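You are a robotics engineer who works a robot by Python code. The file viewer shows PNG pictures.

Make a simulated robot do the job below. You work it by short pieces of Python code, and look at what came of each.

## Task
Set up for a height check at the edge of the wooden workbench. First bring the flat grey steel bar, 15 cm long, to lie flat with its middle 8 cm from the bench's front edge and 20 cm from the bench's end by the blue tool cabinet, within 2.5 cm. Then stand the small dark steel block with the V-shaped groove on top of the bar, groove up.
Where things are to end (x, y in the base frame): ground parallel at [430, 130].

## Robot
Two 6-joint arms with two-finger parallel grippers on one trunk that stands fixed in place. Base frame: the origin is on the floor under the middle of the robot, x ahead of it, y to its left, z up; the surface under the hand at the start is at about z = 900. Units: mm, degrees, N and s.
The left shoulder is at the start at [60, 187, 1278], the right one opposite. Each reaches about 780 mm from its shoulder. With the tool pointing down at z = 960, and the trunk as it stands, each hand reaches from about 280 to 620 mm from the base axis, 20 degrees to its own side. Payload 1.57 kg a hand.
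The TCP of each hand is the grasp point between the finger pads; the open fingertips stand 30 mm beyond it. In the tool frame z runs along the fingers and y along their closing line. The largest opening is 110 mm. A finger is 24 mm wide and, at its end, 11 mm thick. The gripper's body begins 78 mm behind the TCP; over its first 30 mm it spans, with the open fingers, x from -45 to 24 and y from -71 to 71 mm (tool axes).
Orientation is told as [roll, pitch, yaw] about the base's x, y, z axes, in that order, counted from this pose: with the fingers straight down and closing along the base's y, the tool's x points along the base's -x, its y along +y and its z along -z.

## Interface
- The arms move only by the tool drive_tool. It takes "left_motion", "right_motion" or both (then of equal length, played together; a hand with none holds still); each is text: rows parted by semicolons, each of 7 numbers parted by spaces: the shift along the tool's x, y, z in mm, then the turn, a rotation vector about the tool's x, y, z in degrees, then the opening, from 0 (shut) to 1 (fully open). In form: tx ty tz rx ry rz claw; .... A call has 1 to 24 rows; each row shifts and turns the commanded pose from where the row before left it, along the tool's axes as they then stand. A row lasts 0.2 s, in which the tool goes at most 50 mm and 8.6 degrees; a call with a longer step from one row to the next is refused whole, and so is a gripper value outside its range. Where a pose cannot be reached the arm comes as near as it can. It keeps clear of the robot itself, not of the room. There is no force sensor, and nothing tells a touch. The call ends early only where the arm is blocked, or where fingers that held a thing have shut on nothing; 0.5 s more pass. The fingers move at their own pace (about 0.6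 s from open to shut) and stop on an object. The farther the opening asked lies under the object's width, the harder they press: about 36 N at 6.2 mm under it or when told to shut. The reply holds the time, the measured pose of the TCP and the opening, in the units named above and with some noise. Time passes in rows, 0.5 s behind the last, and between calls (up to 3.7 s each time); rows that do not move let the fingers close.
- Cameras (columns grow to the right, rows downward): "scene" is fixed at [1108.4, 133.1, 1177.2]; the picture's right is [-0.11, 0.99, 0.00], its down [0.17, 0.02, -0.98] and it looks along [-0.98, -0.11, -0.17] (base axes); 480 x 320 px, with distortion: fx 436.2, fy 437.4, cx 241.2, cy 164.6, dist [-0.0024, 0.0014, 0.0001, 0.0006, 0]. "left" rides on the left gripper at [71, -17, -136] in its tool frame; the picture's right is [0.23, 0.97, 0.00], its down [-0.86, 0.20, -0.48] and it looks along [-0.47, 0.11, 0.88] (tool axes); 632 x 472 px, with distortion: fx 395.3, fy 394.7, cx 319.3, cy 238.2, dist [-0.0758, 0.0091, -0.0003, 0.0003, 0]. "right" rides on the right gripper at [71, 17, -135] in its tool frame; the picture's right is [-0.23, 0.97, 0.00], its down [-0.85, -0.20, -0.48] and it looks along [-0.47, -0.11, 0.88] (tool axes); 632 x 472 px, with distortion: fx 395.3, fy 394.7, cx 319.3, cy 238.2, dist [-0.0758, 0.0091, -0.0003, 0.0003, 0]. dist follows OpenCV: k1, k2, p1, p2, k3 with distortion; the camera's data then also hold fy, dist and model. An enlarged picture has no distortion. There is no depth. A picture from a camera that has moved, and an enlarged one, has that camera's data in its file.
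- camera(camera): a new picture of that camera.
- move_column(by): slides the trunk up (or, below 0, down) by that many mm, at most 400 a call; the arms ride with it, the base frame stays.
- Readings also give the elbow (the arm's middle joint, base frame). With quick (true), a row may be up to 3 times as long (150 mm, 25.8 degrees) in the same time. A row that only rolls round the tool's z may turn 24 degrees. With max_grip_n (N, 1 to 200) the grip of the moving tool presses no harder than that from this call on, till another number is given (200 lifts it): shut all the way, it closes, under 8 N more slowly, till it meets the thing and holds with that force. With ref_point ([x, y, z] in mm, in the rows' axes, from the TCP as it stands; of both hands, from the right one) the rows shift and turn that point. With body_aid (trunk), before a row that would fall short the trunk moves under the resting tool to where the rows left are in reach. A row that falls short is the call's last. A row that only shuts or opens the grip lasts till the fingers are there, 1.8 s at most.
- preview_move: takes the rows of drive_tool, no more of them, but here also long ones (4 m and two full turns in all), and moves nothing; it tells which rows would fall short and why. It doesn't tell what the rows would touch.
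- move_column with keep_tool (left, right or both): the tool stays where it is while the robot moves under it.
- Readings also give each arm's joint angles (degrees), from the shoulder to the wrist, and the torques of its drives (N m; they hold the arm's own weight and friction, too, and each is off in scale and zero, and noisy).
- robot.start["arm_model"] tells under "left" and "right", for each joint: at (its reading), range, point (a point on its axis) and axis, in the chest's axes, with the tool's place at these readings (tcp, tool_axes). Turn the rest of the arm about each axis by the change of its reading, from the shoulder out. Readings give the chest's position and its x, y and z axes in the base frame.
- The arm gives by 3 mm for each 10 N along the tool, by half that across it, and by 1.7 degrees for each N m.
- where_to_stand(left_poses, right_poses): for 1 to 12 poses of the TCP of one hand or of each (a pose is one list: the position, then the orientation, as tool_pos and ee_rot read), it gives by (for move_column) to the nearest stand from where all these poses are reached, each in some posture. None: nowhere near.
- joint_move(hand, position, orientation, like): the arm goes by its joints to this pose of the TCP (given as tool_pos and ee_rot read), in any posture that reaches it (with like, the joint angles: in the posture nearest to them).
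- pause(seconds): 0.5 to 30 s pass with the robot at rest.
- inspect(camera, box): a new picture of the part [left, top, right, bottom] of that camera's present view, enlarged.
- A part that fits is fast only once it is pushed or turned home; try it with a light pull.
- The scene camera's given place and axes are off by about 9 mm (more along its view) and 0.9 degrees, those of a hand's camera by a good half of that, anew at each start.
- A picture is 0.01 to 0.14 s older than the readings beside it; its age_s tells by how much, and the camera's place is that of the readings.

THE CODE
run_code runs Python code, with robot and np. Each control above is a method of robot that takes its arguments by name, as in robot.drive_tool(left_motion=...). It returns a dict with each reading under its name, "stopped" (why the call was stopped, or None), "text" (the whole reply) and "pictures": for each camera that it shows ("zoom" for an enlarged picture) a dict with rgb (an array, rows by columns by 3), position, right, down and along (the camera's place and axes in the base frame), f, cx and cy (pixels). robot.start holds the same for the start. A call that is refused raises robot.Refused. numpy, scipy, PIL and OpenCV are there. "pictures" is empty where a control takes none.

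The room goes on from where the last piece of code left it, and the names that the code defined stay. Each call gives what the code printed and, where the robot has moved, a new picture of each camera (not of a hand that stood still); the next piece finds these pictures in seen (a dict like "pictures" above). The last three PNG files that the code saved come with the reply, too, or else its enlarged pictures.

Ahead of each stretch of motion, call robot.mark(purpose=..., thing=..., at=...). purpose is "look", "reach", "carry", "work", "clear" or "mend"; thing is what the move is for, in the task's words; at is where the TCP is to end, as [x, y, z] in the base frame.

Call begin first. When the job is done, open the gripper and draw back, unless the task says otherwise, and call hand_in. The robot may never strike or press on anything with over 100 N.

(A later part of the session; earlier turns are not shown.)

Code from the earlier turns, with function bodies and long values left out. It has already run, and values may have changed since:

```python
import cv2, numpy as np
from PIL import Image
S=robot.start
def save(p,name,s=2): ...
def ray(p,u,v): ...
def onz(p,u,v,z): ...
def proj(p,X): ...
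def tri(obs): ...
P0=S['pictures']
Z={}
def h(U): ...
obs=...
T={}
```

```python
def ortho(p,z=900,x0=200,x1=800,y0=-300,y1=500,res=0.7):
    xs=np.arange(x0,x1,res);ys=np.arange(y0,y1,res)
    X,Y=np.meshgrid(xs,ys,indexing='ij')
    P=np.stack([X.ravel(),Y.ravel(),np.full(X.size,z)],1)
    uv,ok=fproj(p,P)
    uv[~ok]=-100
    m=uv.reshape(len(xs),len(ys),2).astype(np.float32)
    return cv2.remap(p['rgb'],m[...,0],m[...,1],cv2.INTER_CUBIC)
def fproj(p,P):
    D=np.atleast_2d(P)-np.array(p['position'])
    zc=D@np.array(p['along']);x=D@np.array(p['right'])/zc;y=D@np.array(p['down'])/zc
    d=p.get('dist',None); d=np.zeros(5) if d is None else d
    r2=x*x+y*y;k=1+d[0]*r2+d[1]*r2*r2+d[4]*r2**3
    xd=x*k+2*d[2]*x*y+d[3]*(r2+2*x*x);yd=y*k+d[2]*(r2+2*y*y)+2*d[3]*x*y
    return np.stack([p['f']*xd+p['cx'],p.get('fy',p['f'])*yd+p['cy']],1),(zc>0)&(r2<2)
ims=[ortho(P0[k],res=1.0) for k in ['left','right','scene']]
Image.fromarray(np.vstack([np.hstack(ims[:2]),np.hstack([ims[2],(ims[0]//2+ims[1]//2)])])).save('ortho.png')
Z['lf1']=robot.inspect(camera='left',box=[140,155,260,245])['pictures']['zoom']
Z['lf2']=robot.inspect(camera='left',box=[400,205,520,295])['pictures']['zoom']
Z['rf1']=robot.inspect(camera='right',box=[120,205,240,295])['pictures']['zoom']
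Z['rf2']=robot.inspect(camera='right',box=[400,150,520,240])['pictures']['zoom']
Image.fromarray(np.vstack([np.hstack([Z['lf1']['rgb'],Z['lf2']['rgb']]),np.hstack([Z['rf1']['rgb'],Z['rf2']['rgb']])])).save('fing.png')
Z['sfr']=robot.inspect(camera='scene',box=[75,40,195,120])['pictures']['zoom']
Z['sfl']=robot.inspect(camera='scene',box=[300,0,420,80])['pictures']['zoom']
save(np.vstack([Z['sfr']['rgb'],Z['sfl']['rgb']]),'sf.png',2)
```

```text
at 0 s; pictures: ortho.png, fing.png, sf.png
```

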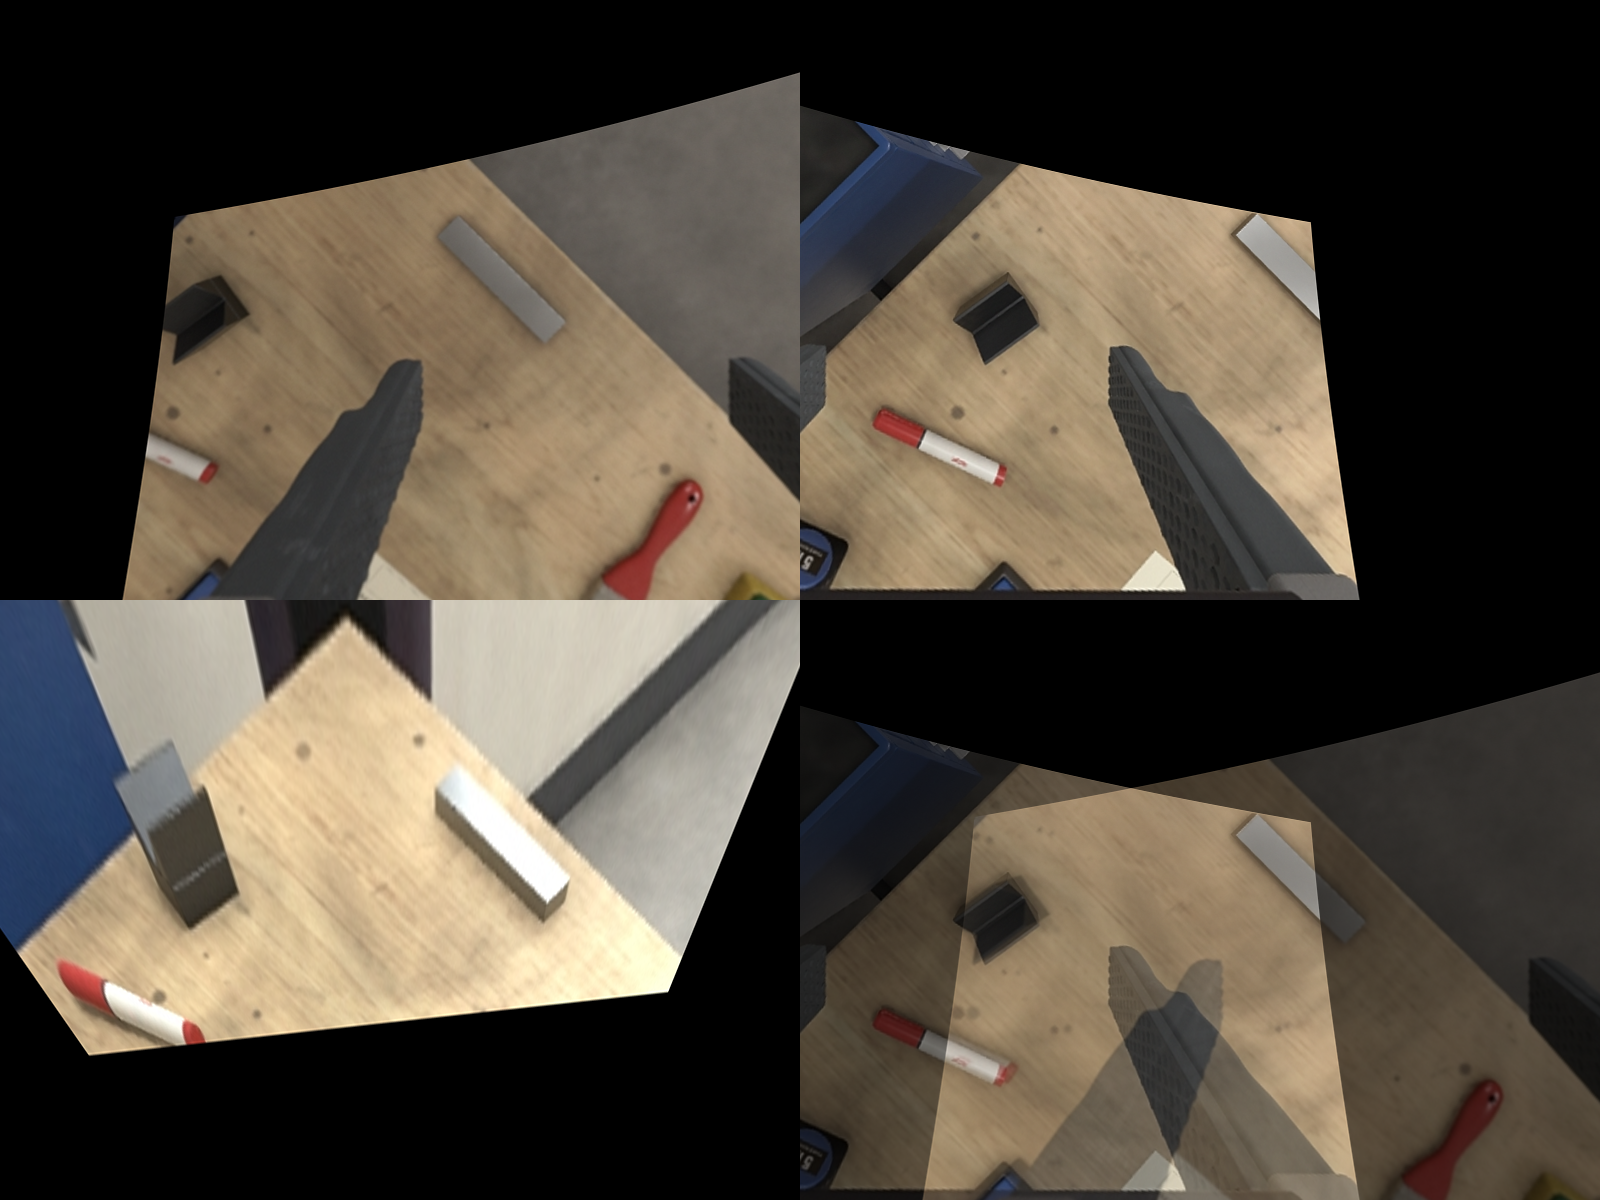

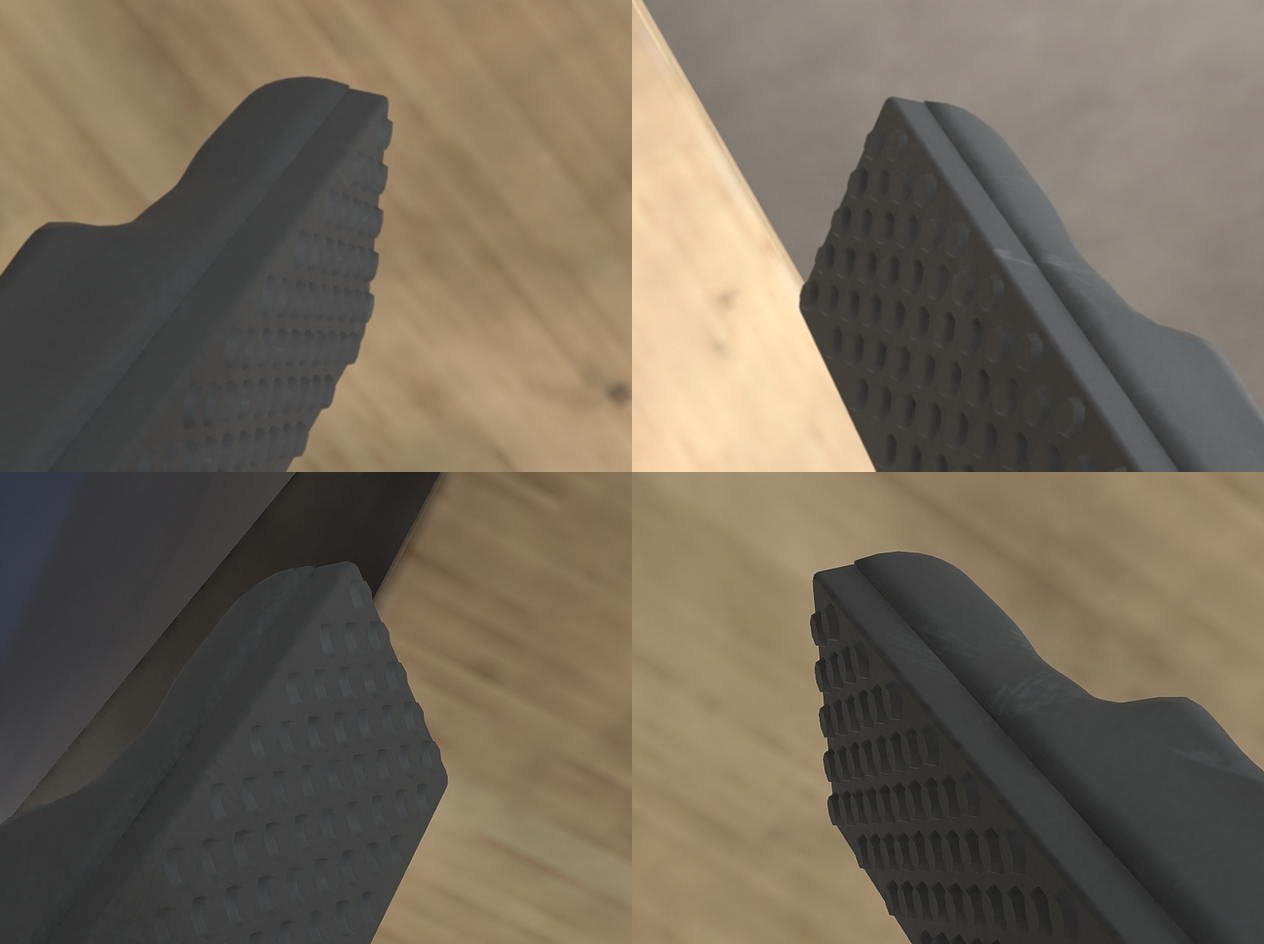

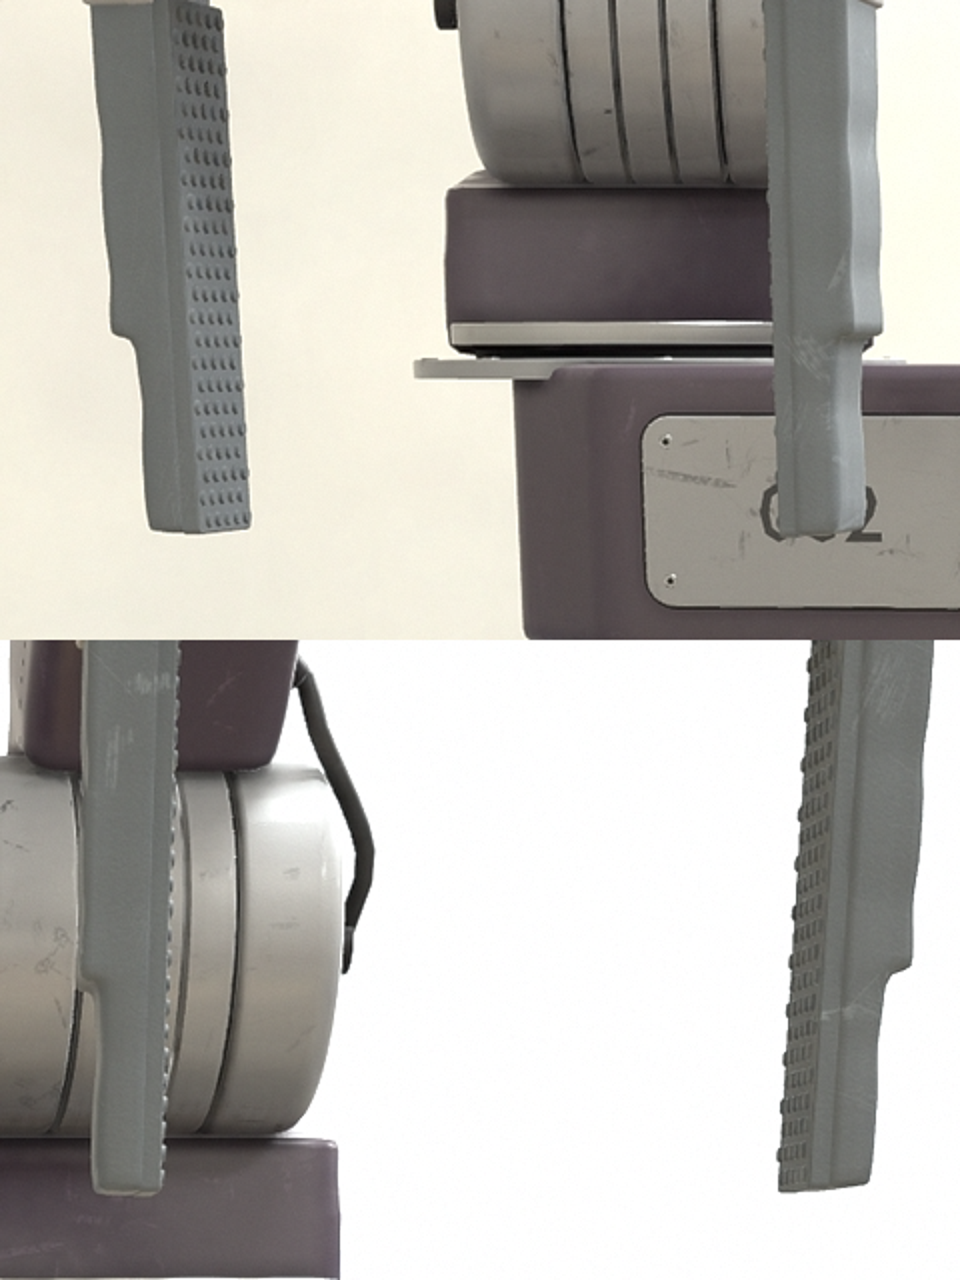

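```python
from scipy.spatial.transform import Rotation as Rot
from scipy.optimize import least_squares
R0=np.diag([-1.,1,-1])
def toolR(rpy): return Rot.from_euler('xyz',rpy,degrees=True).as_matrix()@R0
def corr(p,e):
    R=np.stack([p['right'],p['down'],p['along']],1)
    q=dict(p);R2=R@Rot.from_rotvec(np.radians(e[3:6])).as_matrix()
    q['position']=np.array(p['position'])+R@e[:3];q['right'],q['down'],q['along']=R2.T
    return q
def blob(p,u,v,r=5):
    g=cv2.cvtColor(p['rgb'],cv2.COLOR_RGB2GRAY).astype(float)
    for _ in range(3):
        iu,iv=int(round(u)),int(round(v));w=g[iv-r:iv+r+1,iu-r:iu+r+1]
        d=np.median(w)-w;d=np.clip(d-0.4*d.max(),0,None)
        yy,xx=np.mgrid[-r:r+1,-r:r+1];u=iu+(d*xx).sum()/d.sum();v=iv+(d*yy).sum()/d.sum()
    return u,v
V={}  # name->(pic,cam,stop id)
for k,p in Z.items(): V[k]=(p,{'s':'scene','l':'left','r':'right'}[k[0]],0)
for k in P0: V[k+'0']=(P0[k],k,0)
OB=[] # (view,point,u,v,sigma px)
obs['Gb']=[('sblk',263,577)];obs['Db']=[('sbar',722,471)];obs['Cb']=[('sbar',823,424)];obs['Bb']=[('rbar',672,47)]
for k,o in obs.items():
    for n,u,v in o: OB.append((n,k,h(u),h(v),1.5))
kn={'k1':[('left0',30,51),('right0',574,185)],
'k2':[('left0',142,61),('right0',699,140),('scene0',351,501)],
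'k3':[('left0',32,343),('right0',623,495),('scene0',156,599)],
'k4':[('left0',179,396),('right0',789,489),('scene0',290,621)],
'k5':[('left0',97,296),('right0',687,419),('scene0',247,575)],
'k6':[('left0',514,460),('right0',1171,409)]}
KP={}
for k,o in kn.items():
    for n,u,v in o:
        uu,vv=blob(V[n][0],h(u),h(v),7 if k=='k3' else 5);OB.append((n,k,uu,vv,0.5))
    KP[k]=onz(V[o[0][0]][0],h(o[0][1]),h(o[0][2]),900)[:2]
FIX=[]
def fpt(st,hand,x,sy): return np.array(st[hand+'_tool_pos'])+toolR(st[hand+'_ee_rot'])@np.array([x,sy*st[hand+'_gripper_width']/2,30])
for n,hand,x,sy,u,v,s in [('lf1','left',12,-1,387,96,8),('lf2','left',12,1,258,96,8),('lf2','left',-12,1,168,308,10),
   ('rf1','right',12,-1,355,90,8),('rf1','right',-12,-1,448,313,10),('rf2','right',12,1,182,100,8),
   ('sfr','right',-12,-1,99,266.5,2),('sfr','right',12,-1,125.5,264,2),('sfr','right',-12,1,391,267.5,3),
   ('sfl','left',-12,-1,81,276,2),('sfl','left',-12,1,404,275.5,2),('sfl','left',12,1,389.5,275.5,2)]:
    X=fpt(S,hand,x,sy);FIX.append((n,X,u,v,s));print(n,fproj(V[n][0],X)[0][0],(u,v))
def box(c,yaw,l,w,z,sl,sw):
    a=np.radians(yaw);d=np.array([np.cos(a),np.sin(a)]);n=np.array([-d[1],d[0]])
    return np.r_[np.array(c)+sl*l/2*d+sw*w/2*n,z]
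PAR={'scene':np.zeros(6),'left':np.zeros(6),'right':np.zeros(6),'zt':np.array([900.]),'bar':np.array([477,202,45.3]),'bard':np.array([149.5,30,10.]),'blk':np.array([510,-97,-54.]),'blkd':np.array([60,50,40.])}
PAR.update(KP)
SG={'A':(-1,-1),'B':(-1,1),'C':(1,1),'D':(1,-1),'E':(-1,-1),'F':(-1,1),'G':(1,1),'H':(1,-1)}
def point(q,k):
    zt=q['zt'][0]
    if k[0]=='k': return np.r_[q[k],zt]
    suf='2' if '2' in k else ''
    if k[0] in 'ABCD':
        b=q['bar'+suf];d=q['bard'];return box(b[:2],b[2],d[0],d[1],zt+(0 if 'b' in k else d[2]),*SG[k[0]])
    b=q['blk'+suf];d=q['blkd'];return box(b[:2],b[2],d[0],d[1],zt+(q['bard'][2] if suf else 0)+(0 if 'b' in k else d[2]),*SG[k[0]])
def cview(q,n):
    p,c,s=V[n];e=q[c].copy()
    if f'j{c}{s}' in q: e=e+q[f'j{c}{s}']
    return corr(p,e)
def solve(zs=5,verbose=True):
    for n,(p,c,s) in V.items():
        if c!='scene' and f'j{c}{s}' not in PAR: PAR[f'j{c}{s}']=np.zeros(6)
    keys=list(PAR);idx=np.cumsum([0]+[len(PAR[k]) for k in keys])
    un=lambda x:{k:x[idx[i]:idx[i+1]] for i,k in enumerate(keys)}
    G={}
    for o in OB+FIX: G.setdefault(o[0],[]).append(o)
    def res(x):
        q=un(x);r=[]
        for n,os_ in G.items():
            X=np.array([point(q,o[1]) if isinstance(o[1],str) else o[1] for o in os_])
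            r.append(((fproj(cview(q,n),X)[0]-np.array([o[2:4] for o in os_]))/np.array([o[4] for o in os_])[:,None]).ravel())
        r.append(q['scene']/np.array([6,6,9,.6,.6,.6]))
        for c in('left','right'): r.append(q[c]/np.array([3.5,3.5,5,.35,.35,.35]))
        for k in keys:
            if k[0]=='j': r.append(q[k]/np.array([.3,.3,.3,.05,.05,.05]))
        r.append([(q['zt'][0]-900)/zs,(q['bard'][0]-149.6)/0.5])
        return np.concatenate(r)
    s=least_squares(res,np.concatenate([PAR[k] for k in keys]),loss='soft_l1',f_scale=2)
    q=un(s.x);sd=un(np.sqrt(np.diag(np.linalg.pinv(s.jac.T@s.jac))))
    PAR.update(q)
    with np.printoptions(precision=2):
        for k in keys:
            if k[0] not in 'kj': print(k,q[k],'+-',sd[k])
    r=res(s.x);print('rms',np.sqrt(np.mean(r**2)));i=0
    for n,os_ in G.items():
        for o in os_:
            if np.abs(r[i:i+2]).max()>2.5: print('  big',n,o[1],r[i:i+2])
            i+=2
solve()
```

```text
lf1 [336.6  37.2] (387, 96)
lf2 [225.7  47.8] (258, 96)
lf2 [131.2 270.9] (168, 308)
rf1 [401.   13.3] (355, 90)
rf1 [496.2 239.6] (448, 313)
rf2 [192.8  24. ] (182, 100)
sfr [ 99.5 283.6] (99, 266.5)
sfr [125.5 280.2] (125.5, 264)
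sfr [382.1 285.3] (391, 267.5)
sfl [ 74.4 294.6] (81, 276)
sfl [390.5 293.6] (404, 275.5)
sfl [374.5 295.6] (389.5, 275.5)
scene [-1.45  2.73  6.48 -0.26 -0.07  0.01] +- [2.43 1.8  0.97 0.16 0.2  0.06]
left [-2.46 -3.06 -4.95  0.3  -0.4   0.4 ] +- [0.89 0.8  1.04 0.16 0.16 0.13]
right [ 2.25 -5.85  2.97  0.24  0.17 -0.05] +- [0.88 0.76 0.86 0.17 0.17 0.14]
zt [900.59] +- [0.6]
bar [470.76 195.45  45.02] +- [0.88 0.45 0.22]
bard [149.18  29.34   9.48] +- [0.36 0.24 0.34]
blk [503.31 -96.72 -53.91] +- [0.74 0.5  0.21]
blkd [59.38 49.25 39.36] +- [0.21 0.2  0.25]
rms 0.5445141767226986
at 0 s; pictures: none, as the robot has not moved
```

```python
zt=PAR['zt'][0]
fe=np.array([onz(cview(PAR,'left0'),h(u),h(v),zt) for u,v in [(566,0),(715,250),(862,510)]]+[onz(cview(PAR,'scene0'),h(u),h(v),zt) for u,v in [(493,440),(958,613)]])
ee=np.array([onz(cview(PAR,'right0'),h(u),h(v),zt) for u,v in [(627,0),(510,213),(385,448)]]+[onz(cview(PAR,'scene0'),h(u),h(v),zt) for u,v in [(493,440),(0,560)]])
print(fe,ee)
def line(P):
    c=P[:,:2].mean(0);d=np.linalg.svd(P[:,:2]-c)[2][0];return c,d*np.sign(d[0])
LF=line(fe);LE=line(ee)
def dist(X,L): v=np.array(X[:2])-L[0];return abs(v[0]*L[1][1]-v[1]*L[1][0])
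print([np.degrees(np.arctan2(L[1][1],L[1][0])) for L in (LF,LE)],dist([430,130],LF),dist([430,130],LE))
print('cabinet corner',tri([(cview(PAR,'right0'),h(345),h(32)),(cview(PAR,'scene0'),h(233),h(394))]))
CMD={hd:(np.array(S[hd+'_tool_pos'],float),toolR(S[hd+'_ee_rot'])) for hd in('left','right')}
def rows(hand,wps):
    p,R=CMD[hand];out=[]
    for q,rpy,c in wps:
        R2=toolR(rpy);t=R.T@(np.array(q)-p);r=np.degrees(Rot.from_matrix(R.T@R2).as_rotvec())
        out.append(' '.join(f'{v:.3f}' for v in [*t,*r,c]));p,R=np.array(q,float),R2
    return '; '.join(out),(p,R)
def ease(n):
    t=np.arange(1,n+1)/n;return 0.5*t+0.5*(t*t*(3-2*t))
p0=CMD['left'][0]
txt,_=rows('left',[([470.8,195.5,990],[0,0,45],.6),([470.8,195.5,932],[0,0,45],.6),([430,130,950],[0,0,45],.6),([430,130,932],[0,0,45],.6),([430,130,1000],[0,0,45],.6),([400,320,1100],[0,0,45],.6)])
print(robot.preview_move(left_motion=txt)['text'])
txt,_=rows('right',[([503.3,-96.7,1010],[0,0,-54],.8),([503.3,-96.7,938],[0,0,-54],.8),([503.3,-96.7,980],[0,0,-54],.8),([470,0,980],[0,0,-50],.8)])
print(robot.preview_move(right_motion=txt)['text'])
print(robot.where_to_stand(right_poses=[[503.3,-96.7,938,0,0,-54],[430,130,948,0,0,-45],[430,130,1060,0,0,-45]])['text'])
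```

```text
[[351.5 163.8 900.6]
 [458.8 271.2 900.6]
 [605.5 415.1 900.6]
 [242.7  46.7 900.6]
 [566.3 371.7 900.6]] [[ 358.9  -76.   900.6]
 [ 436.  -153.4  900.6]
 [ 542.9 -261.   900.6]
 [ 242.7   46.7  900.6]
 [ 561.4 -275.7  900.6]]
[np.float64(45.139185704359925), np.float64(-45.39642377775673)] 76.66511636664515 193.45262906944487
cabinet corner (array([ 348.9, -183. ,  969.9]), [1.8, 1.8])
every row is in reach
every row is in reach
by: None
at 0 s; pictures: scene
```

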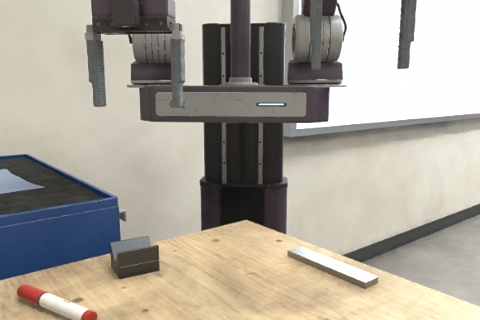

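```python
for ps in ([503.3,-96.7,938,0,0,-54],[430,130,948,0,0,-45],[430,130,1060,0,0,-45],[430,130,948,0,0,45]):
    print(ps,'R',robot.where_to_stand(right_poses=[ps])['text'],'| L',robot.where_to_stand(left_poses=[ps])['text'])
txt,_=rows('right',[([503.3,-96.7,1010],[0,0,-54],.8),([503.3,-96.7,938],[0,0,-54],.8),([503.3,-96.7,980],[0,0,-54],.8),([470,0,980],[0,0,-50],.8),([450,60,980],[0,0,-47],.8),([431,130,980],[0,0,-45],.8),([431,130,948],[0,0,-45],.8),([431,130,1040],[0,0,-45],.8)])
print(robot.preview_move(right_motion=txt)['text'])
```

```text
[503.3, -96.7, 938, 0, 0, -54] R by: -100.0 | L by: None
[430, 130, 948, 0, 0, -45] R by: -200.0 | L by: 0.0
[430, 130, 1060, 0, 0, -45] R by: -100.0 | L by: 0.0
[430, 130, 948, 0, 0, 45] R by: -200.0 | L by: 0.0
right hand would fall short: row 6, 7, 8 (row 6: the arm would meet the other arm; short by 12.0 mm and 0.0 degrees; the last pose is in reach with the trunk moved by -150.0 mm; with body_aid the robot looks for a place from which the rows are in reach)
at 0 s; pictures: scene
```

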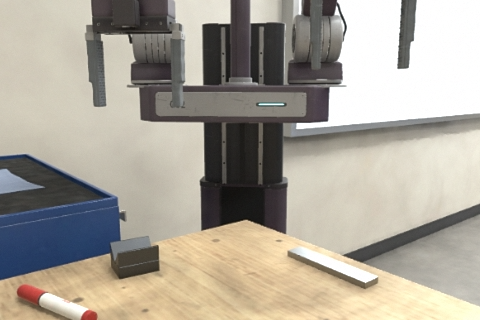

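```python
YAW={'left':0.1,'right':0.0};CL={'left':1.0,'right':1.0}
def seg(p0,y0,c0,p1,y1,c1,n):
    p0=np.array(p0,float);p1=np.array(p1,float)
    return [(p0+(p1-p0)*s,[0,0,y0+(y1-y0)*s],c0+(c1-c0)*s) for s in ease(n)]
def go(left=None,right=None,**kw):
    a={};new={}
    for hd,w in(('left',left),('right',right)):
        if w: a[hd+'_motion'],new[hd]=rows(hd,w)
    r=robot.drive_tool(**a,**kw)
    for hd,w in(('left',left),('right',right)):
        if w: CMD[hd]=new[hd];YAW[hd]=w[-1][1][2];CL[hd]=w[-1][2]
    print('stopped:',r['stopped']);print(r['text']);return r
robot.mark(purpose='reach',thing='flat grey steel bar',at=[470.8,195.5,932.5])
r1=go(left=seg(CMD['left'][0],0.1,1.0,[470.8,195.5,975],45,0.55,8))
print(r1['pictures'].keys())
```

```text
stopped: None
t: 2.8
left_tool_pos: [469.9, 193.0, 976.0]
left_ee_rot: [0.0, 0.0, 44.9]
left_gripper_width: 60.0
left_joint angles: [0.6, 53.9, 0.0, 95.6, -0.2, 30.4, 44.5]
left_joint torques: [-0.33, -13.46, 0.15, -3.29, 0.02, 0.04, 0.02]
left_elbow: [309.6, 189.5, 1420.3]
right_tool_pos: [458.2, -97.2, 1171.5]
right_ee_rot: [0.0, 0.1, 0.0]
right_gripper_width: 109.9
right_joint angles: [-12.9, 30.0, 0.0, 89.1, 0.0, 60.9, 12.9]
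right_joint torques: [-0.14, -10.82, -0.21, -4.02, 0.03, -0.02, 0.05]
right_elbow: [228.0, -149.7, 1506.7]
left joints allow a turn about the tool's z of: [210.0, -130.0]
trunk travel left (down, up): [-806.0, 184.0]
chest position: [2.9, 0.1, 1276.9]
chest axes: [[1.0, 0.0, -0.0018], [0.0, 1.0, -0.0003], [0.0018, 0.0003, 1.0]]
dict_keys([])
at 3 s; pictures: scene, left
```

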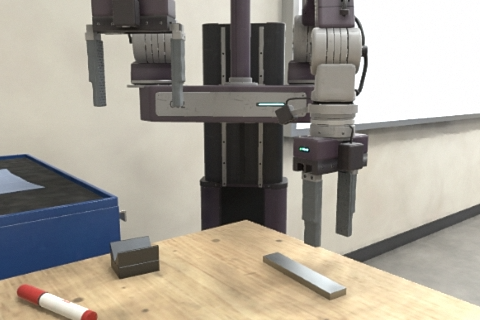

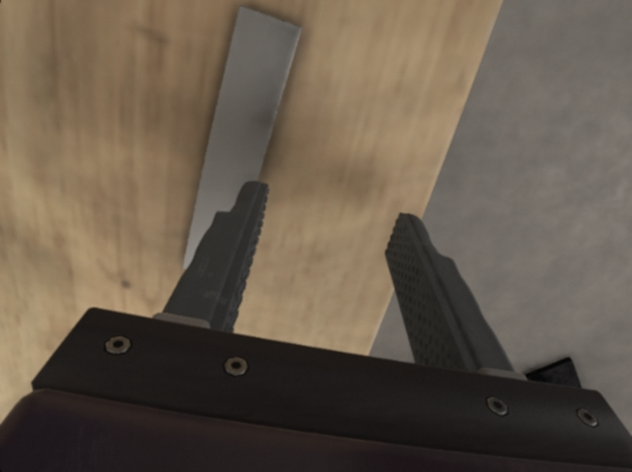

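```python
P1=dict(seen)
Z['sbar1']=robot.inspect(camera='scene',box=[245,225,365,305])['pictures']['zoom']
rr=robot.inspect(camera='left',box=[180,0,340,120]);Z['lbar1']=rr['pictures']['zoom'];print(rr['text'])
Z['lf3']=robot.inspect(camera='left',box=[170,140,430,335])['pictures']['zoom']
for k in ['sbar1','lbar1','lf3']: save(Z[k],k+'.png',2)
```

```text
3.67 times; it has an f, cx and cy of its own
at 3 s; pictures: sbar1.png, lbar1.png, lf3.png
```

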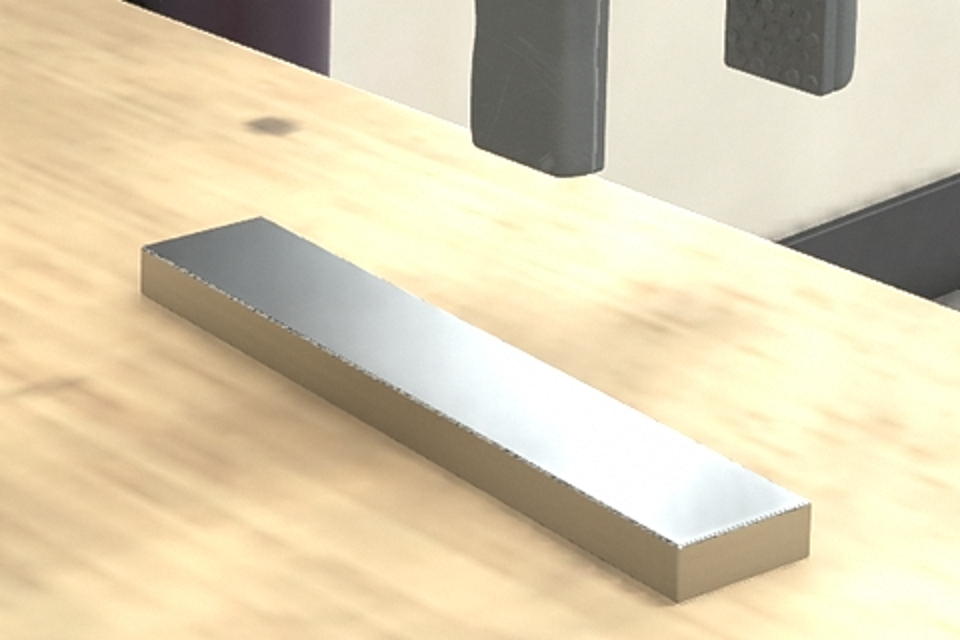

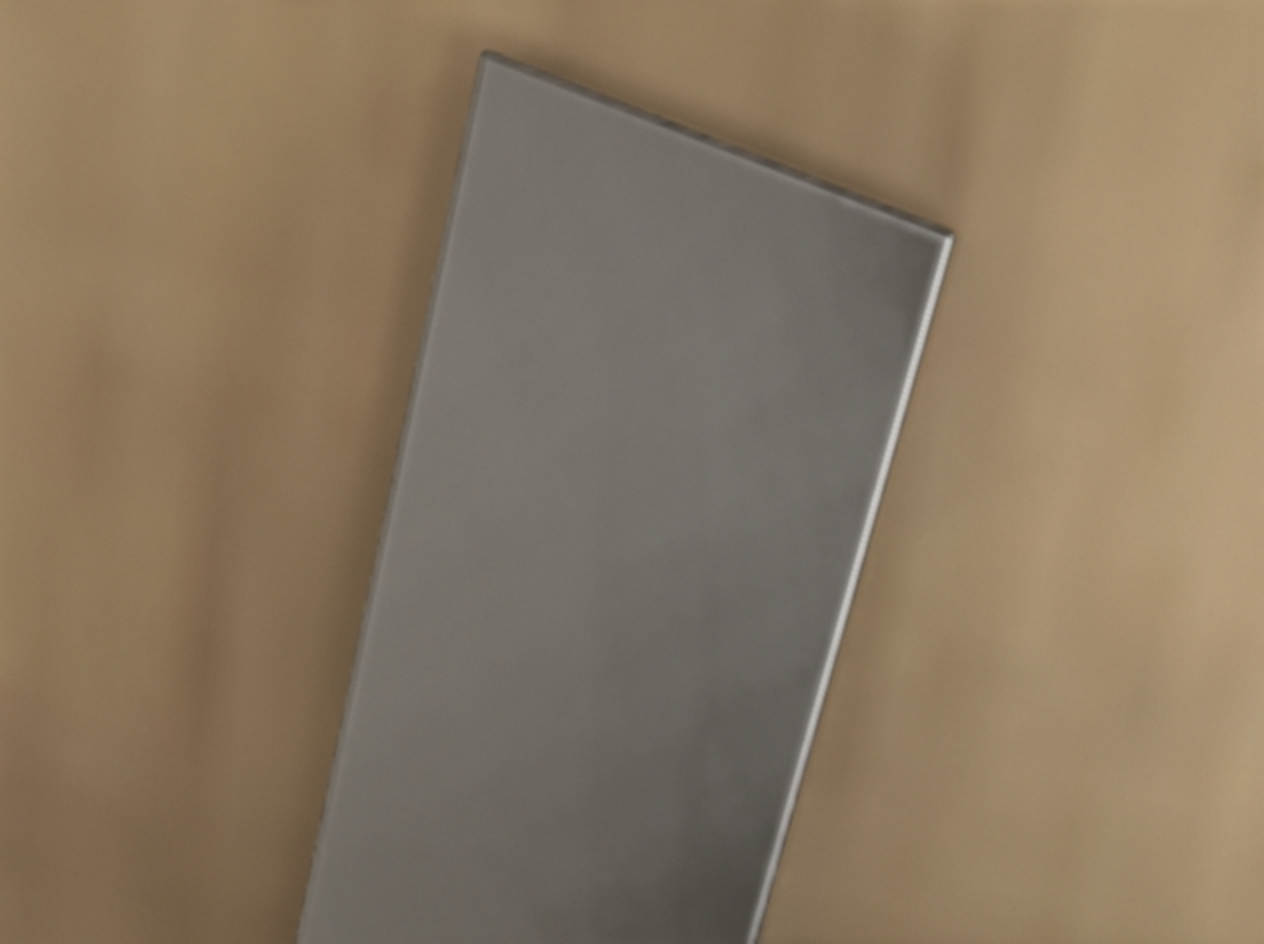

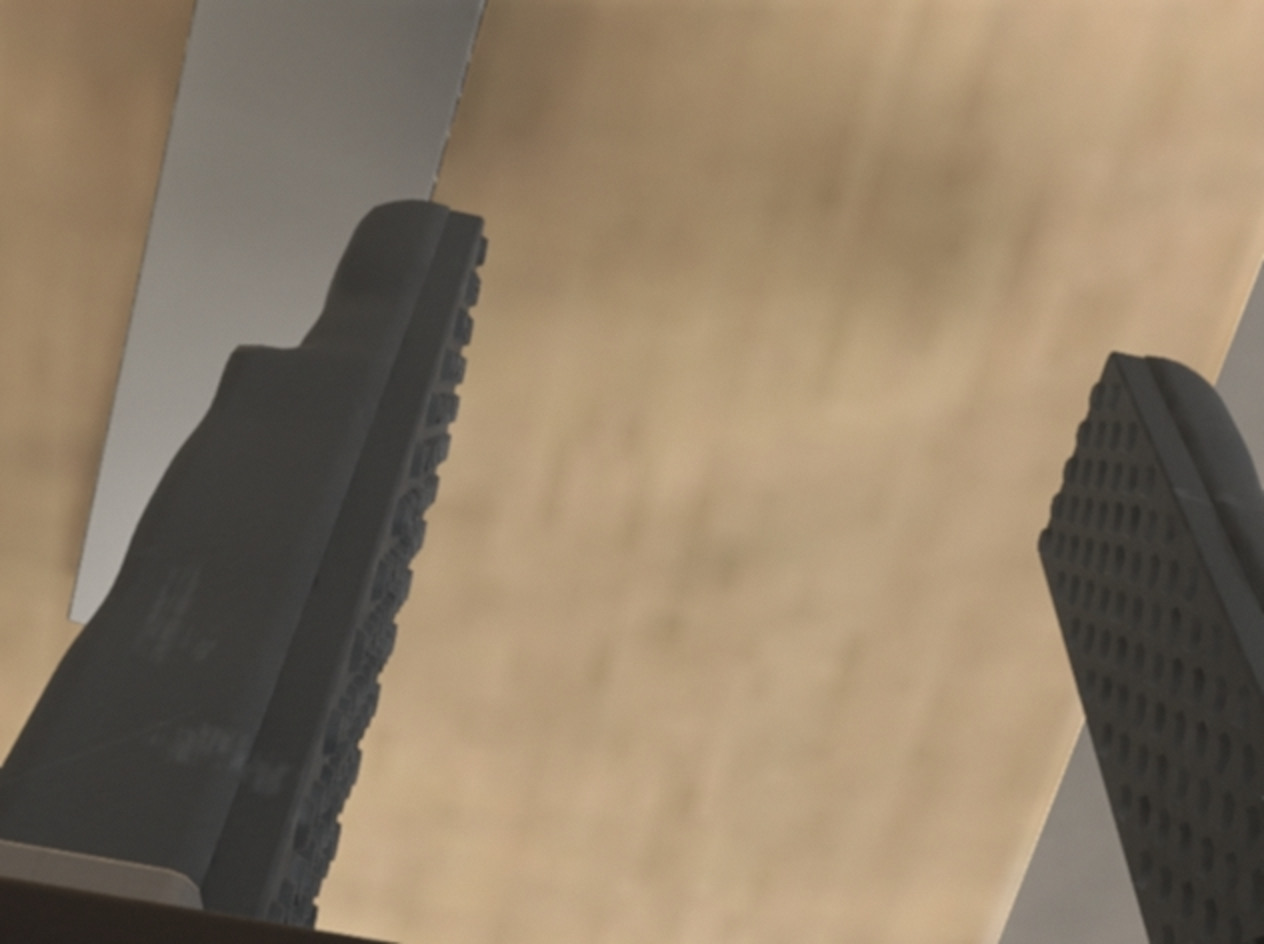

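```python
import re
def point(q,k):
    zt=q['zt'][0]
    if k[0]=='k': return np.r_[q[k],zt]
    suf=''.join(re.findall(r'\d',k))
    if k[0] in 'ABCD':
        b=q['bar'+suf];d=q['bard'];return box(b[:2],b[2],d[0],d[1],zt+(0 if 'b' in k else d[2]),*SG[k[0]])
    b=q['blk'+suf];d=q['blkd'];return box(b[:2],b[2],d[0],d[1],zt+(q['bard'][2] if suf=='9' else 0)+(0 if 'b' in k else d[2]),*SG[k[0]])
PAR['bar1']=np.array([505,160,40.])
V['sbar1']=(Z['sbar1'],'scene',1);V['lbar1']=(Z['lbar1'],'left',1);V['lf3']=(Z['lf3'],'left',1);V['left1']=(P1['left'],'left',1)
for n,k,u,v,s in [('sbar1','A1',142,247,1.5),('sbar1','B1',262,217,1.5),('sbar1','C1',811,503,1.5),('sbar1','D1',679,546,1.5),('sbar1','Ab1',141,293,1.5),('sbar1','Cb1',808,556,1.5),('sbar1','Db1',678,601,1.5),
  ('lbar1','A1',484,53,2),('lbar1','B1',954,236,2),('lf3','D1',69,620,1.5)]: OB.append((n,k,h(u),h(v),s))
uu,vv=blob(P1['left'],125,284,7);OB.append(('left1','k6',uu,vv,0.8))
print(Z['lf3']['position'],P1['left']['position'])
for n,x,sy,u,v,s in [('lf3',12,-1,484,217,4),('lf3',12,1,1113,352,4),('lf3',-12,1,1038,546,5),('sbar1',-12,1,823,96,2),('sbar1',12,1,725,66,2)]:
    X=fpt(r1,'left',x,sy);FIX.append((n,X,h(u),h(v),s));print(n,fproj(cview(PAR,n),X)[0][0],(h(u),h(v)))
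solve()
```

```text
[ 429.3  130.6 1110.6] [ 429.3  130.6 1110.6]
lf3 [231.2  99.5] (241.75, 108.25)
lf3 [537.4 163.6] (556.25, 175.75)
lf3 [502.  267.9] (518.75, 272.75)
sbar1 [411.4  50. ] (411.25, 47.75)
sbar1 [361.4  33.5] (362.25, 32.75)
scene [-0.66  3.52  6.4  -0.2  -0.13 -0.  ] +- [2.09 1.51 0.78 0.13 0.17 0.05]
left [-4.91 -4.39 -6.31  0.22 -0.16  0.4 ] +- [0.69 0.65 0.68 0.14 0.13 0.12]
right [ 1.98 -5.98  3.27  0.22  0.26 -0.1 ] +- [0.85 0.73 0.84 0.15 0.16 0.12]
zt [900.47] +- [0.45]
bar [470.57 195.59  45.07] +- [0.58 0.32 0.2 ]
bard [149.33  29.42   9.55] +- [0.3  0.19 0.26]
blk [503.42 -96.48 -53.83] +- [0.64 0.41 0.19]
blkd [59.34 49.21 39.39] +- [0.21 0.19 0.24]
bar1 [503.7  152.21  38.72] +- [0.47 0.34 0.19]
rms 0.6442837870992929
  big scene0 k2 [0.  2.5]
  big lf1 [ 437.   174.3 1195.7] [3.3 1.6]
at 3 s; pictures: none, as the robot has not moved
```

```python
MNT={'left':np.array([71,-17,-136.]),'right':np.array([71,17,-135.])}
ST={}
def addstop(hand,s,st,pic):
    R=toolR(st[hand+'_ee_rot']);p=np.array(pic['position'])-R@MNT[hand];ST[hand,s]=(p,R,st[hand+'_gripper_width'],np.array(st[hand+'_tool_pos']))
    print(hand,s,'tcp by cam',p,'reading-cam',np.array(st[hand+'_tool_pos'])-p)
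addstop('left',0,S,P0['left']);addstop('right',0,S,P0['right']);addstop('left',1,r1,P1['left'])
def hpose(q,hand,s):
    p,R=ST[hand,s][:2];j=q.get(f'j{hand}{s}',np.zeros(6));J=Rot.from_rotvec(np.radians(j[3:]*2)).as_matrix()
    return p+j[:3]*3,J@R,J
def cview(q,n):
    p,c,s=V[n];r=corr(p,q[c])
    if c!='scene':
        p1,R1,J=hpose(q,c,s);r['position']=p1+J@(r['position']-ST[c,s][0])
        for a in('right','down','along'): r[a]=J@r[a]
    return r
point0=point
def point(q,k):
    if k[0]=='f':
        _,hand,s,x,sy=k.split(':');p,R,_=hpose(q,hand,int(s))
        return p+R@np.array([float(x),float(sy)*(ST[hand,int(s)][2]/2+0.3),30])
    return point0(q,k)
FIX=[]
for n,hand,x,sy,u,v,s in [('lf1','left',12,-1,387,96,5),('lf2','left',12,1,258,96,5),('lf2','left',-12,1,168,308,8),
   ('rf1','right',12,-1,355,90,5),('rf1','right',-12,-1,448,313,8),('rf2','right',12,1,182,100,5),
   ('sfr','right',-12,-1,99,266.5,1.5),('sfr','right',12,-1,125.5,264,1.5),('sfr','right',-12,1,391,267.5,2),
   ('sfl','left',-12,-1,81,276,1.5),('sfl','left',-12,1,404,275.5,1.5),('sfl','left',12,1,389.5,275.5,1.5)]:
    OB.append((n,f'f:{hand}:0:{x}:{sy}',u,v,s))
for n,x,sy,u,v,s in [('lf3',12,-1,484,217,2.5),('lf3',12,1,1113,352,2.5),('lf3',-12,1,1038,546,4),('sbar1',-12,1,823,96,1.5),('sbar1',12,1,725,66,1.5)]:
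    OB.append((n,f'f:left:1:{x}:{sy}',h(u),h(v),s))
for k in PAR:
    if k[0]=='j': PAR[k]=np.zeros(6)
solve()
for k in ST: print(k,hpose(PAR,*k)[0],ST[k][3])
```

```text
left 0 tcp by cam [ 446.5  228.  1223.4] reading-cam [2.4 1.3 2.3]
right 0 tcp by cam [ 458.6  -97.7 1170.7] reading-cam [-0.8  0.3  0.6]
left 1 tcp by cam [467.6 192.8 974.6] reading-cam [2.3 0.2 1.4]
scene [ 0.55  4.65  9.59 -0.19 -0.28 -0.02] +- [2.17 1.59 1.5  0.13 0.18 0.07]
left [-3.77 -7.15 -4.05  0.17 -0.27  0.17] +- [0.56 0.59 0.62 0.16 0.14 0.14]
right [ 1.94 -5.52  4.29  0.32  0.16 -0.26] +- [0.64 0.62 0.65 0.17 0.16 0.14]
zt [899.66] +- [0.77]
bar [469.19 194.59  45.21] +- [0.77 0.68 0.21]
bard [148.82  29.31   9.43] +- [0.38 0.19 0.26]
blk [502.78 -96.56 -53.68] +- [0.86 0.8  0.2 ]
blkd [59.22 49.08 39.3 ] +- [0.22 0.21 0.25]
bar1 [502.29 151.32  38.89] +- [0.75 0.67 0.2 ]
rms 0.5507566425169026
  big scene0 k2 [0.1 2.5]
('left', 0) [ 446.7  228.1 1223.7] [ 448.9  229.3 1225.7]
('right', 0) [ 458.2  -96.8 1169.9] [ 457.8  -97.4 1171.3]
('left', 1) [467.8 191.7 975.2] [469.9 193.  976. ]
at 3 s; pictures: none, as the robot has not moved
```

```python
p=CMD['left'][0].copy();d=np.array([34.5,-40.4])
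robot.mark(purpose='reach',thing='flat grey steel bar',at=[504.4,152.6,932.5])
w=[(np.r_[p[:2]+d*s,p[2]+dz],[0,0,45+(39-45)*s],0.55) for s,dz in[(.25,-3),(.65,-11),(.93,-22),(1,-34),(1,-43.3)]]
r2=go(left=w)
Z['sbar2']=robot.inspect(camera='scene',box=[245,225,365,305])['pictures']['zoom']
Z['lf4']=robot.inspect(camera='left',box=[200,130,460,325])['pictures']['zoom']
for k in ['sbar2','lf4']: save(Z[k],k+'.png',2)
```

```text
stopped: None
t: 4.2
left_tool_pos: [503.6, 153.6, 932.8]
left_ee_rot: [-0.1, 0.2, 39.1]
left_gripper_width: 60.0
left_joint angles: [-4.3, 65.6, 0.0, 80.2, 0.3, 34.2, 43.1]
left_joint torques: [-0.23, -14.9, 0.12, -3.41, 0.08, -0.03, 0.01]
left_elbow: [332.3, 167.1, 1367.5]
right_tool_pos: [457.9, -97.5, 1171.6]
right_ee_rot: [0.0, 0.1, 0.0]
right_gripper_width: 109.9
right_joint angles: [-12.9, 29.9, 0.0, 89.3, 0.0, 60.8, 12.9]
right_joint torques: [-0.01, -10.72, -0.03, -4.25, 0.06, 0.0, 0.04]
right_elbow: [227.9, -149.3, 1508.6]
left joints allow a turn about the tool's z of: [210.0, -130.0]
trunk travel left (down, up): [-806.0, 184.0]
chest position: [2.5, 0.5, 1278.4]
chest axes: [[1.0, 0.0, -0.002], [0.0, 1.0, -0.0002], [0.002, 0.0002, 1.0]]
at 4 s; pictures: scene, left, sbar2.png, lf4.png
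```

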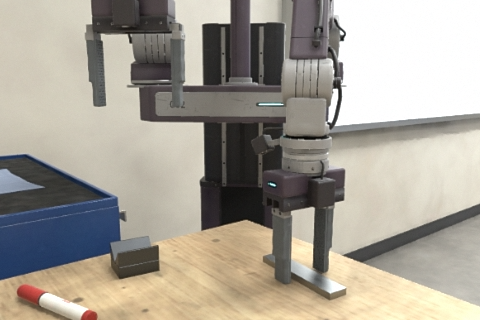

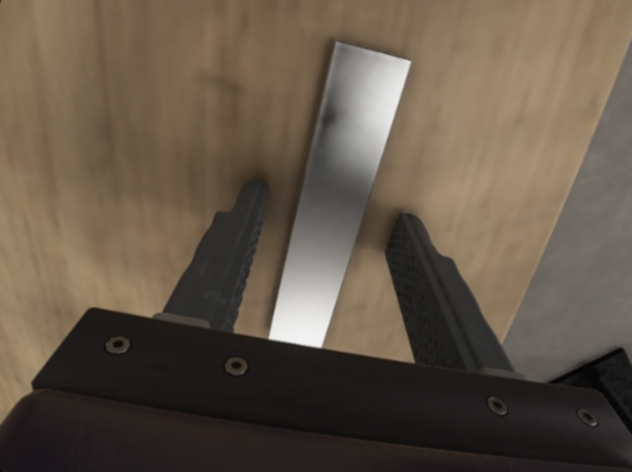

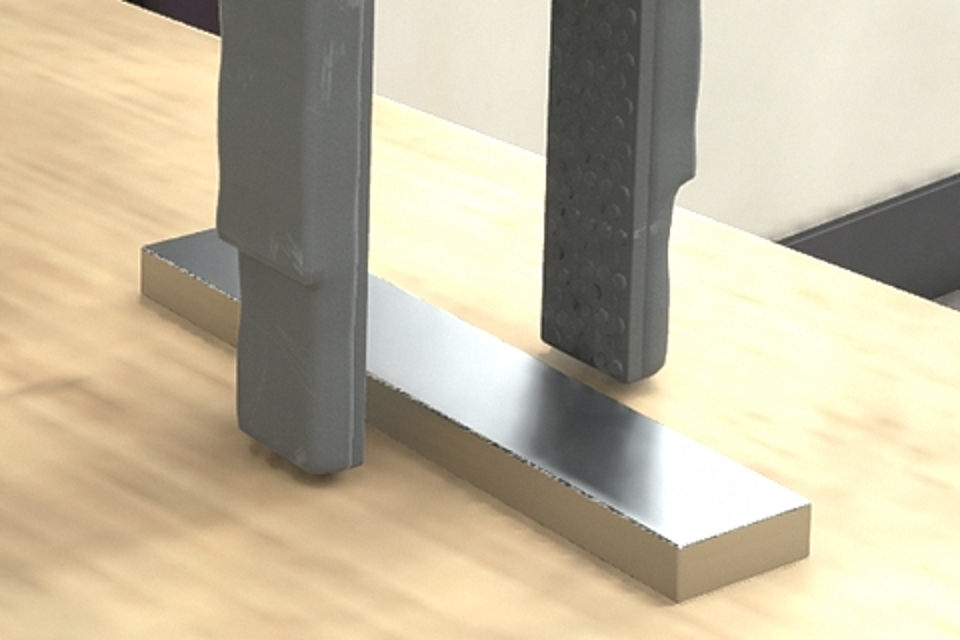

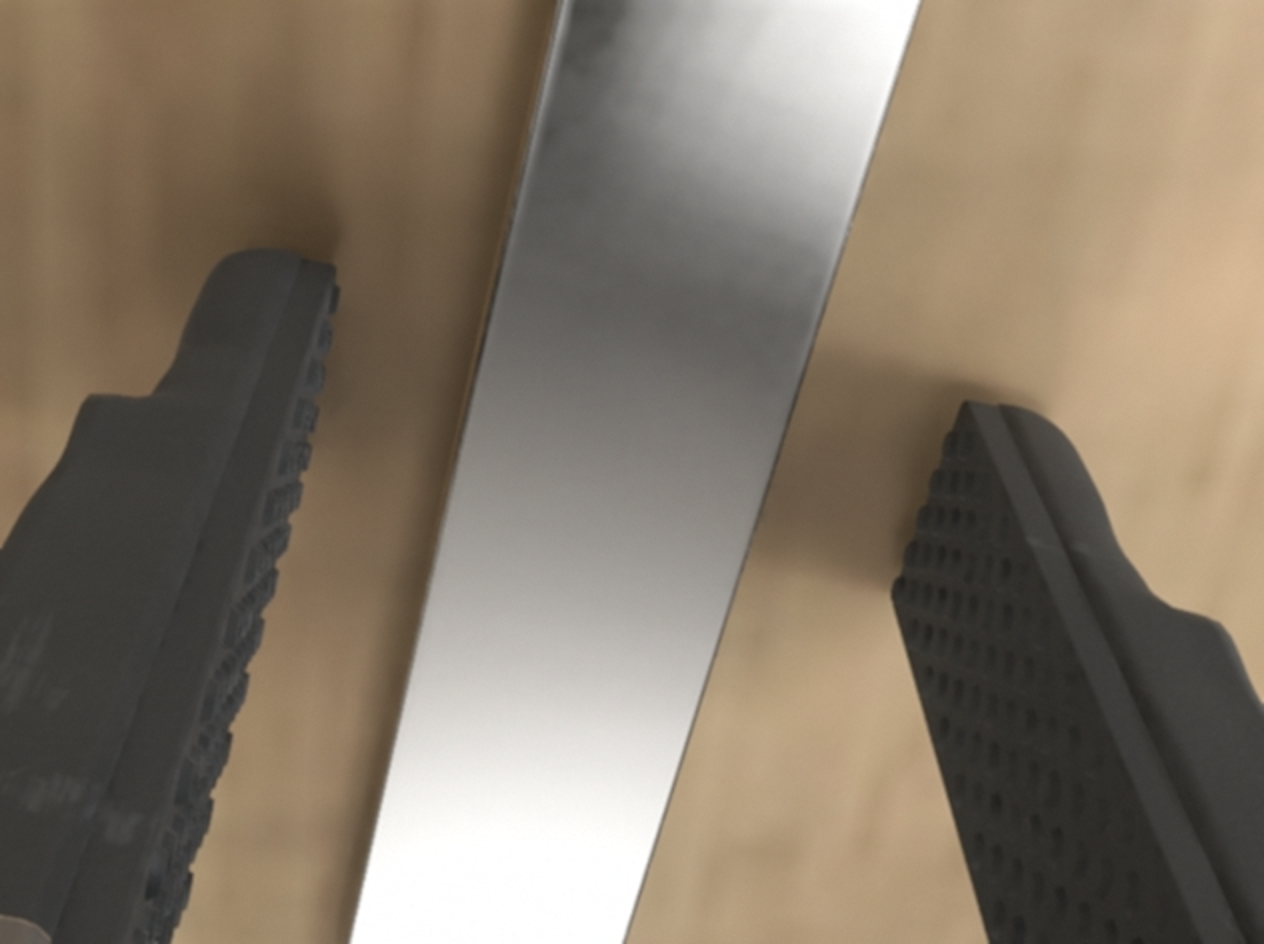

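```python
P2=dict(seen)
pg=CMD['left'][0].copy()
r3=go(left=[(pg,[0,0,39],0.0)])
if 25<r3['left_gripper_width']<32:
    robot.mark(purpose='carry',thing='flat grey steel bar',at=[433,131.5,932.5])
    tg=np.array([434.5,133.5]);d=tg-pg[:2]
    w=[(np.r_[pg[:2]+d*s,pg[2]+dz],[0,0,39+6*s],0.0) for s,dz in[(0,8),(.08,20),(.33,28),(.65,28),(.91,21),(1,11),(1,4),(1,0)]]
    r4=go(left=w)
    Z['sbar3']=robot.inspect(camera='scene',box=[225,205,345,285])['pictures']['zoom'];save(Z['sbar3'],'sbar3.png',2)
```

```text
stopped: None
t: 5.2
left_tool_pos: [504.0, 153.6, 933.2]
left_ee_rot: [-0.1, 0.1, 39.1]
left_gripper_width: 29.7
left_joint angles: [-4.3, 65.6, 0.0, 80.0, 0.3, 34.3, 43.1]
left_joint torques: [-0.06, -14.72, 0.09, -3.83, 0.09, 0.16, -0.04]
left_elbow: [332.3, 167.1, 1367.5]
right_tool_pos: [457.8, -97.5, 1171.6]
right_ee_rot: [0.0, 0.1, 0.0]
right_gripper_width: 109.9
right_joint angles: [-12.9, 29.9, 0.0, 89.2, 0.0, 60.8, 12.9]
right_joint torques: [0.03, -10.48, -0.22, -4.49, 0.02, 0.01, 0.0]
right_elbow: [227.9, -149.3, 1508.6]
left joints allow a turn about the tool's z of: [210.0, -130.0]
trunk travel left (down, up): [-806.0, 184.0]
chest position: [2.3, 0.5, 1278.4]
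chest axes: [[1.0, 0.0, -0.0019], [0.0, 1.0, -0.0001], [0.0019, 0.0001, 1.0]]
stopped: None
t: 7.3
left_tool_pos: [431.3, 132.3, 933.9]
left_ee_rot: [-0.1, 0.2, 45.0]
left_gripper_width: 29.7
left_joint angles: [-8.4, 57.4, 0.0, 103.4, 0.4, 19.1, 53.0]
left_joint torques: [-0.39, -14.35, 0.22, -2.86, -0.05, -0.03, 0.06]
left_elbow: [312.5, 148.8, 1403.6]
right_tool_pos: [457.8, -97.5, 1171.6]
right_ee_rot: [0.0, 0.1, 0.0]
right_gripper_width: 109.9
right_joint angles: [-12.9, 29.9, 0.0, 89.3, 0.0, 60.8, 12.9]
right_joint torques: [-0.18, -10.49, -0.04, -4.19, 0.0, 0.04, 0.02]
right_elbow: [227.9, -149.3, 1508.6]
left joints allow a turn about the tool's z of: [220.0, -120.0]
trunk travel left (down, up): [-806.0, 184.0]
chest position: [2.4, 0.5, 1278.4]
chest axes: [[1.0, 0.0, -0.002], [0.0, 1.0, -0.0002], [0.002, 0.0002, 1.0]]
at 7 s; pictures: scene, left, sbar3.png
```

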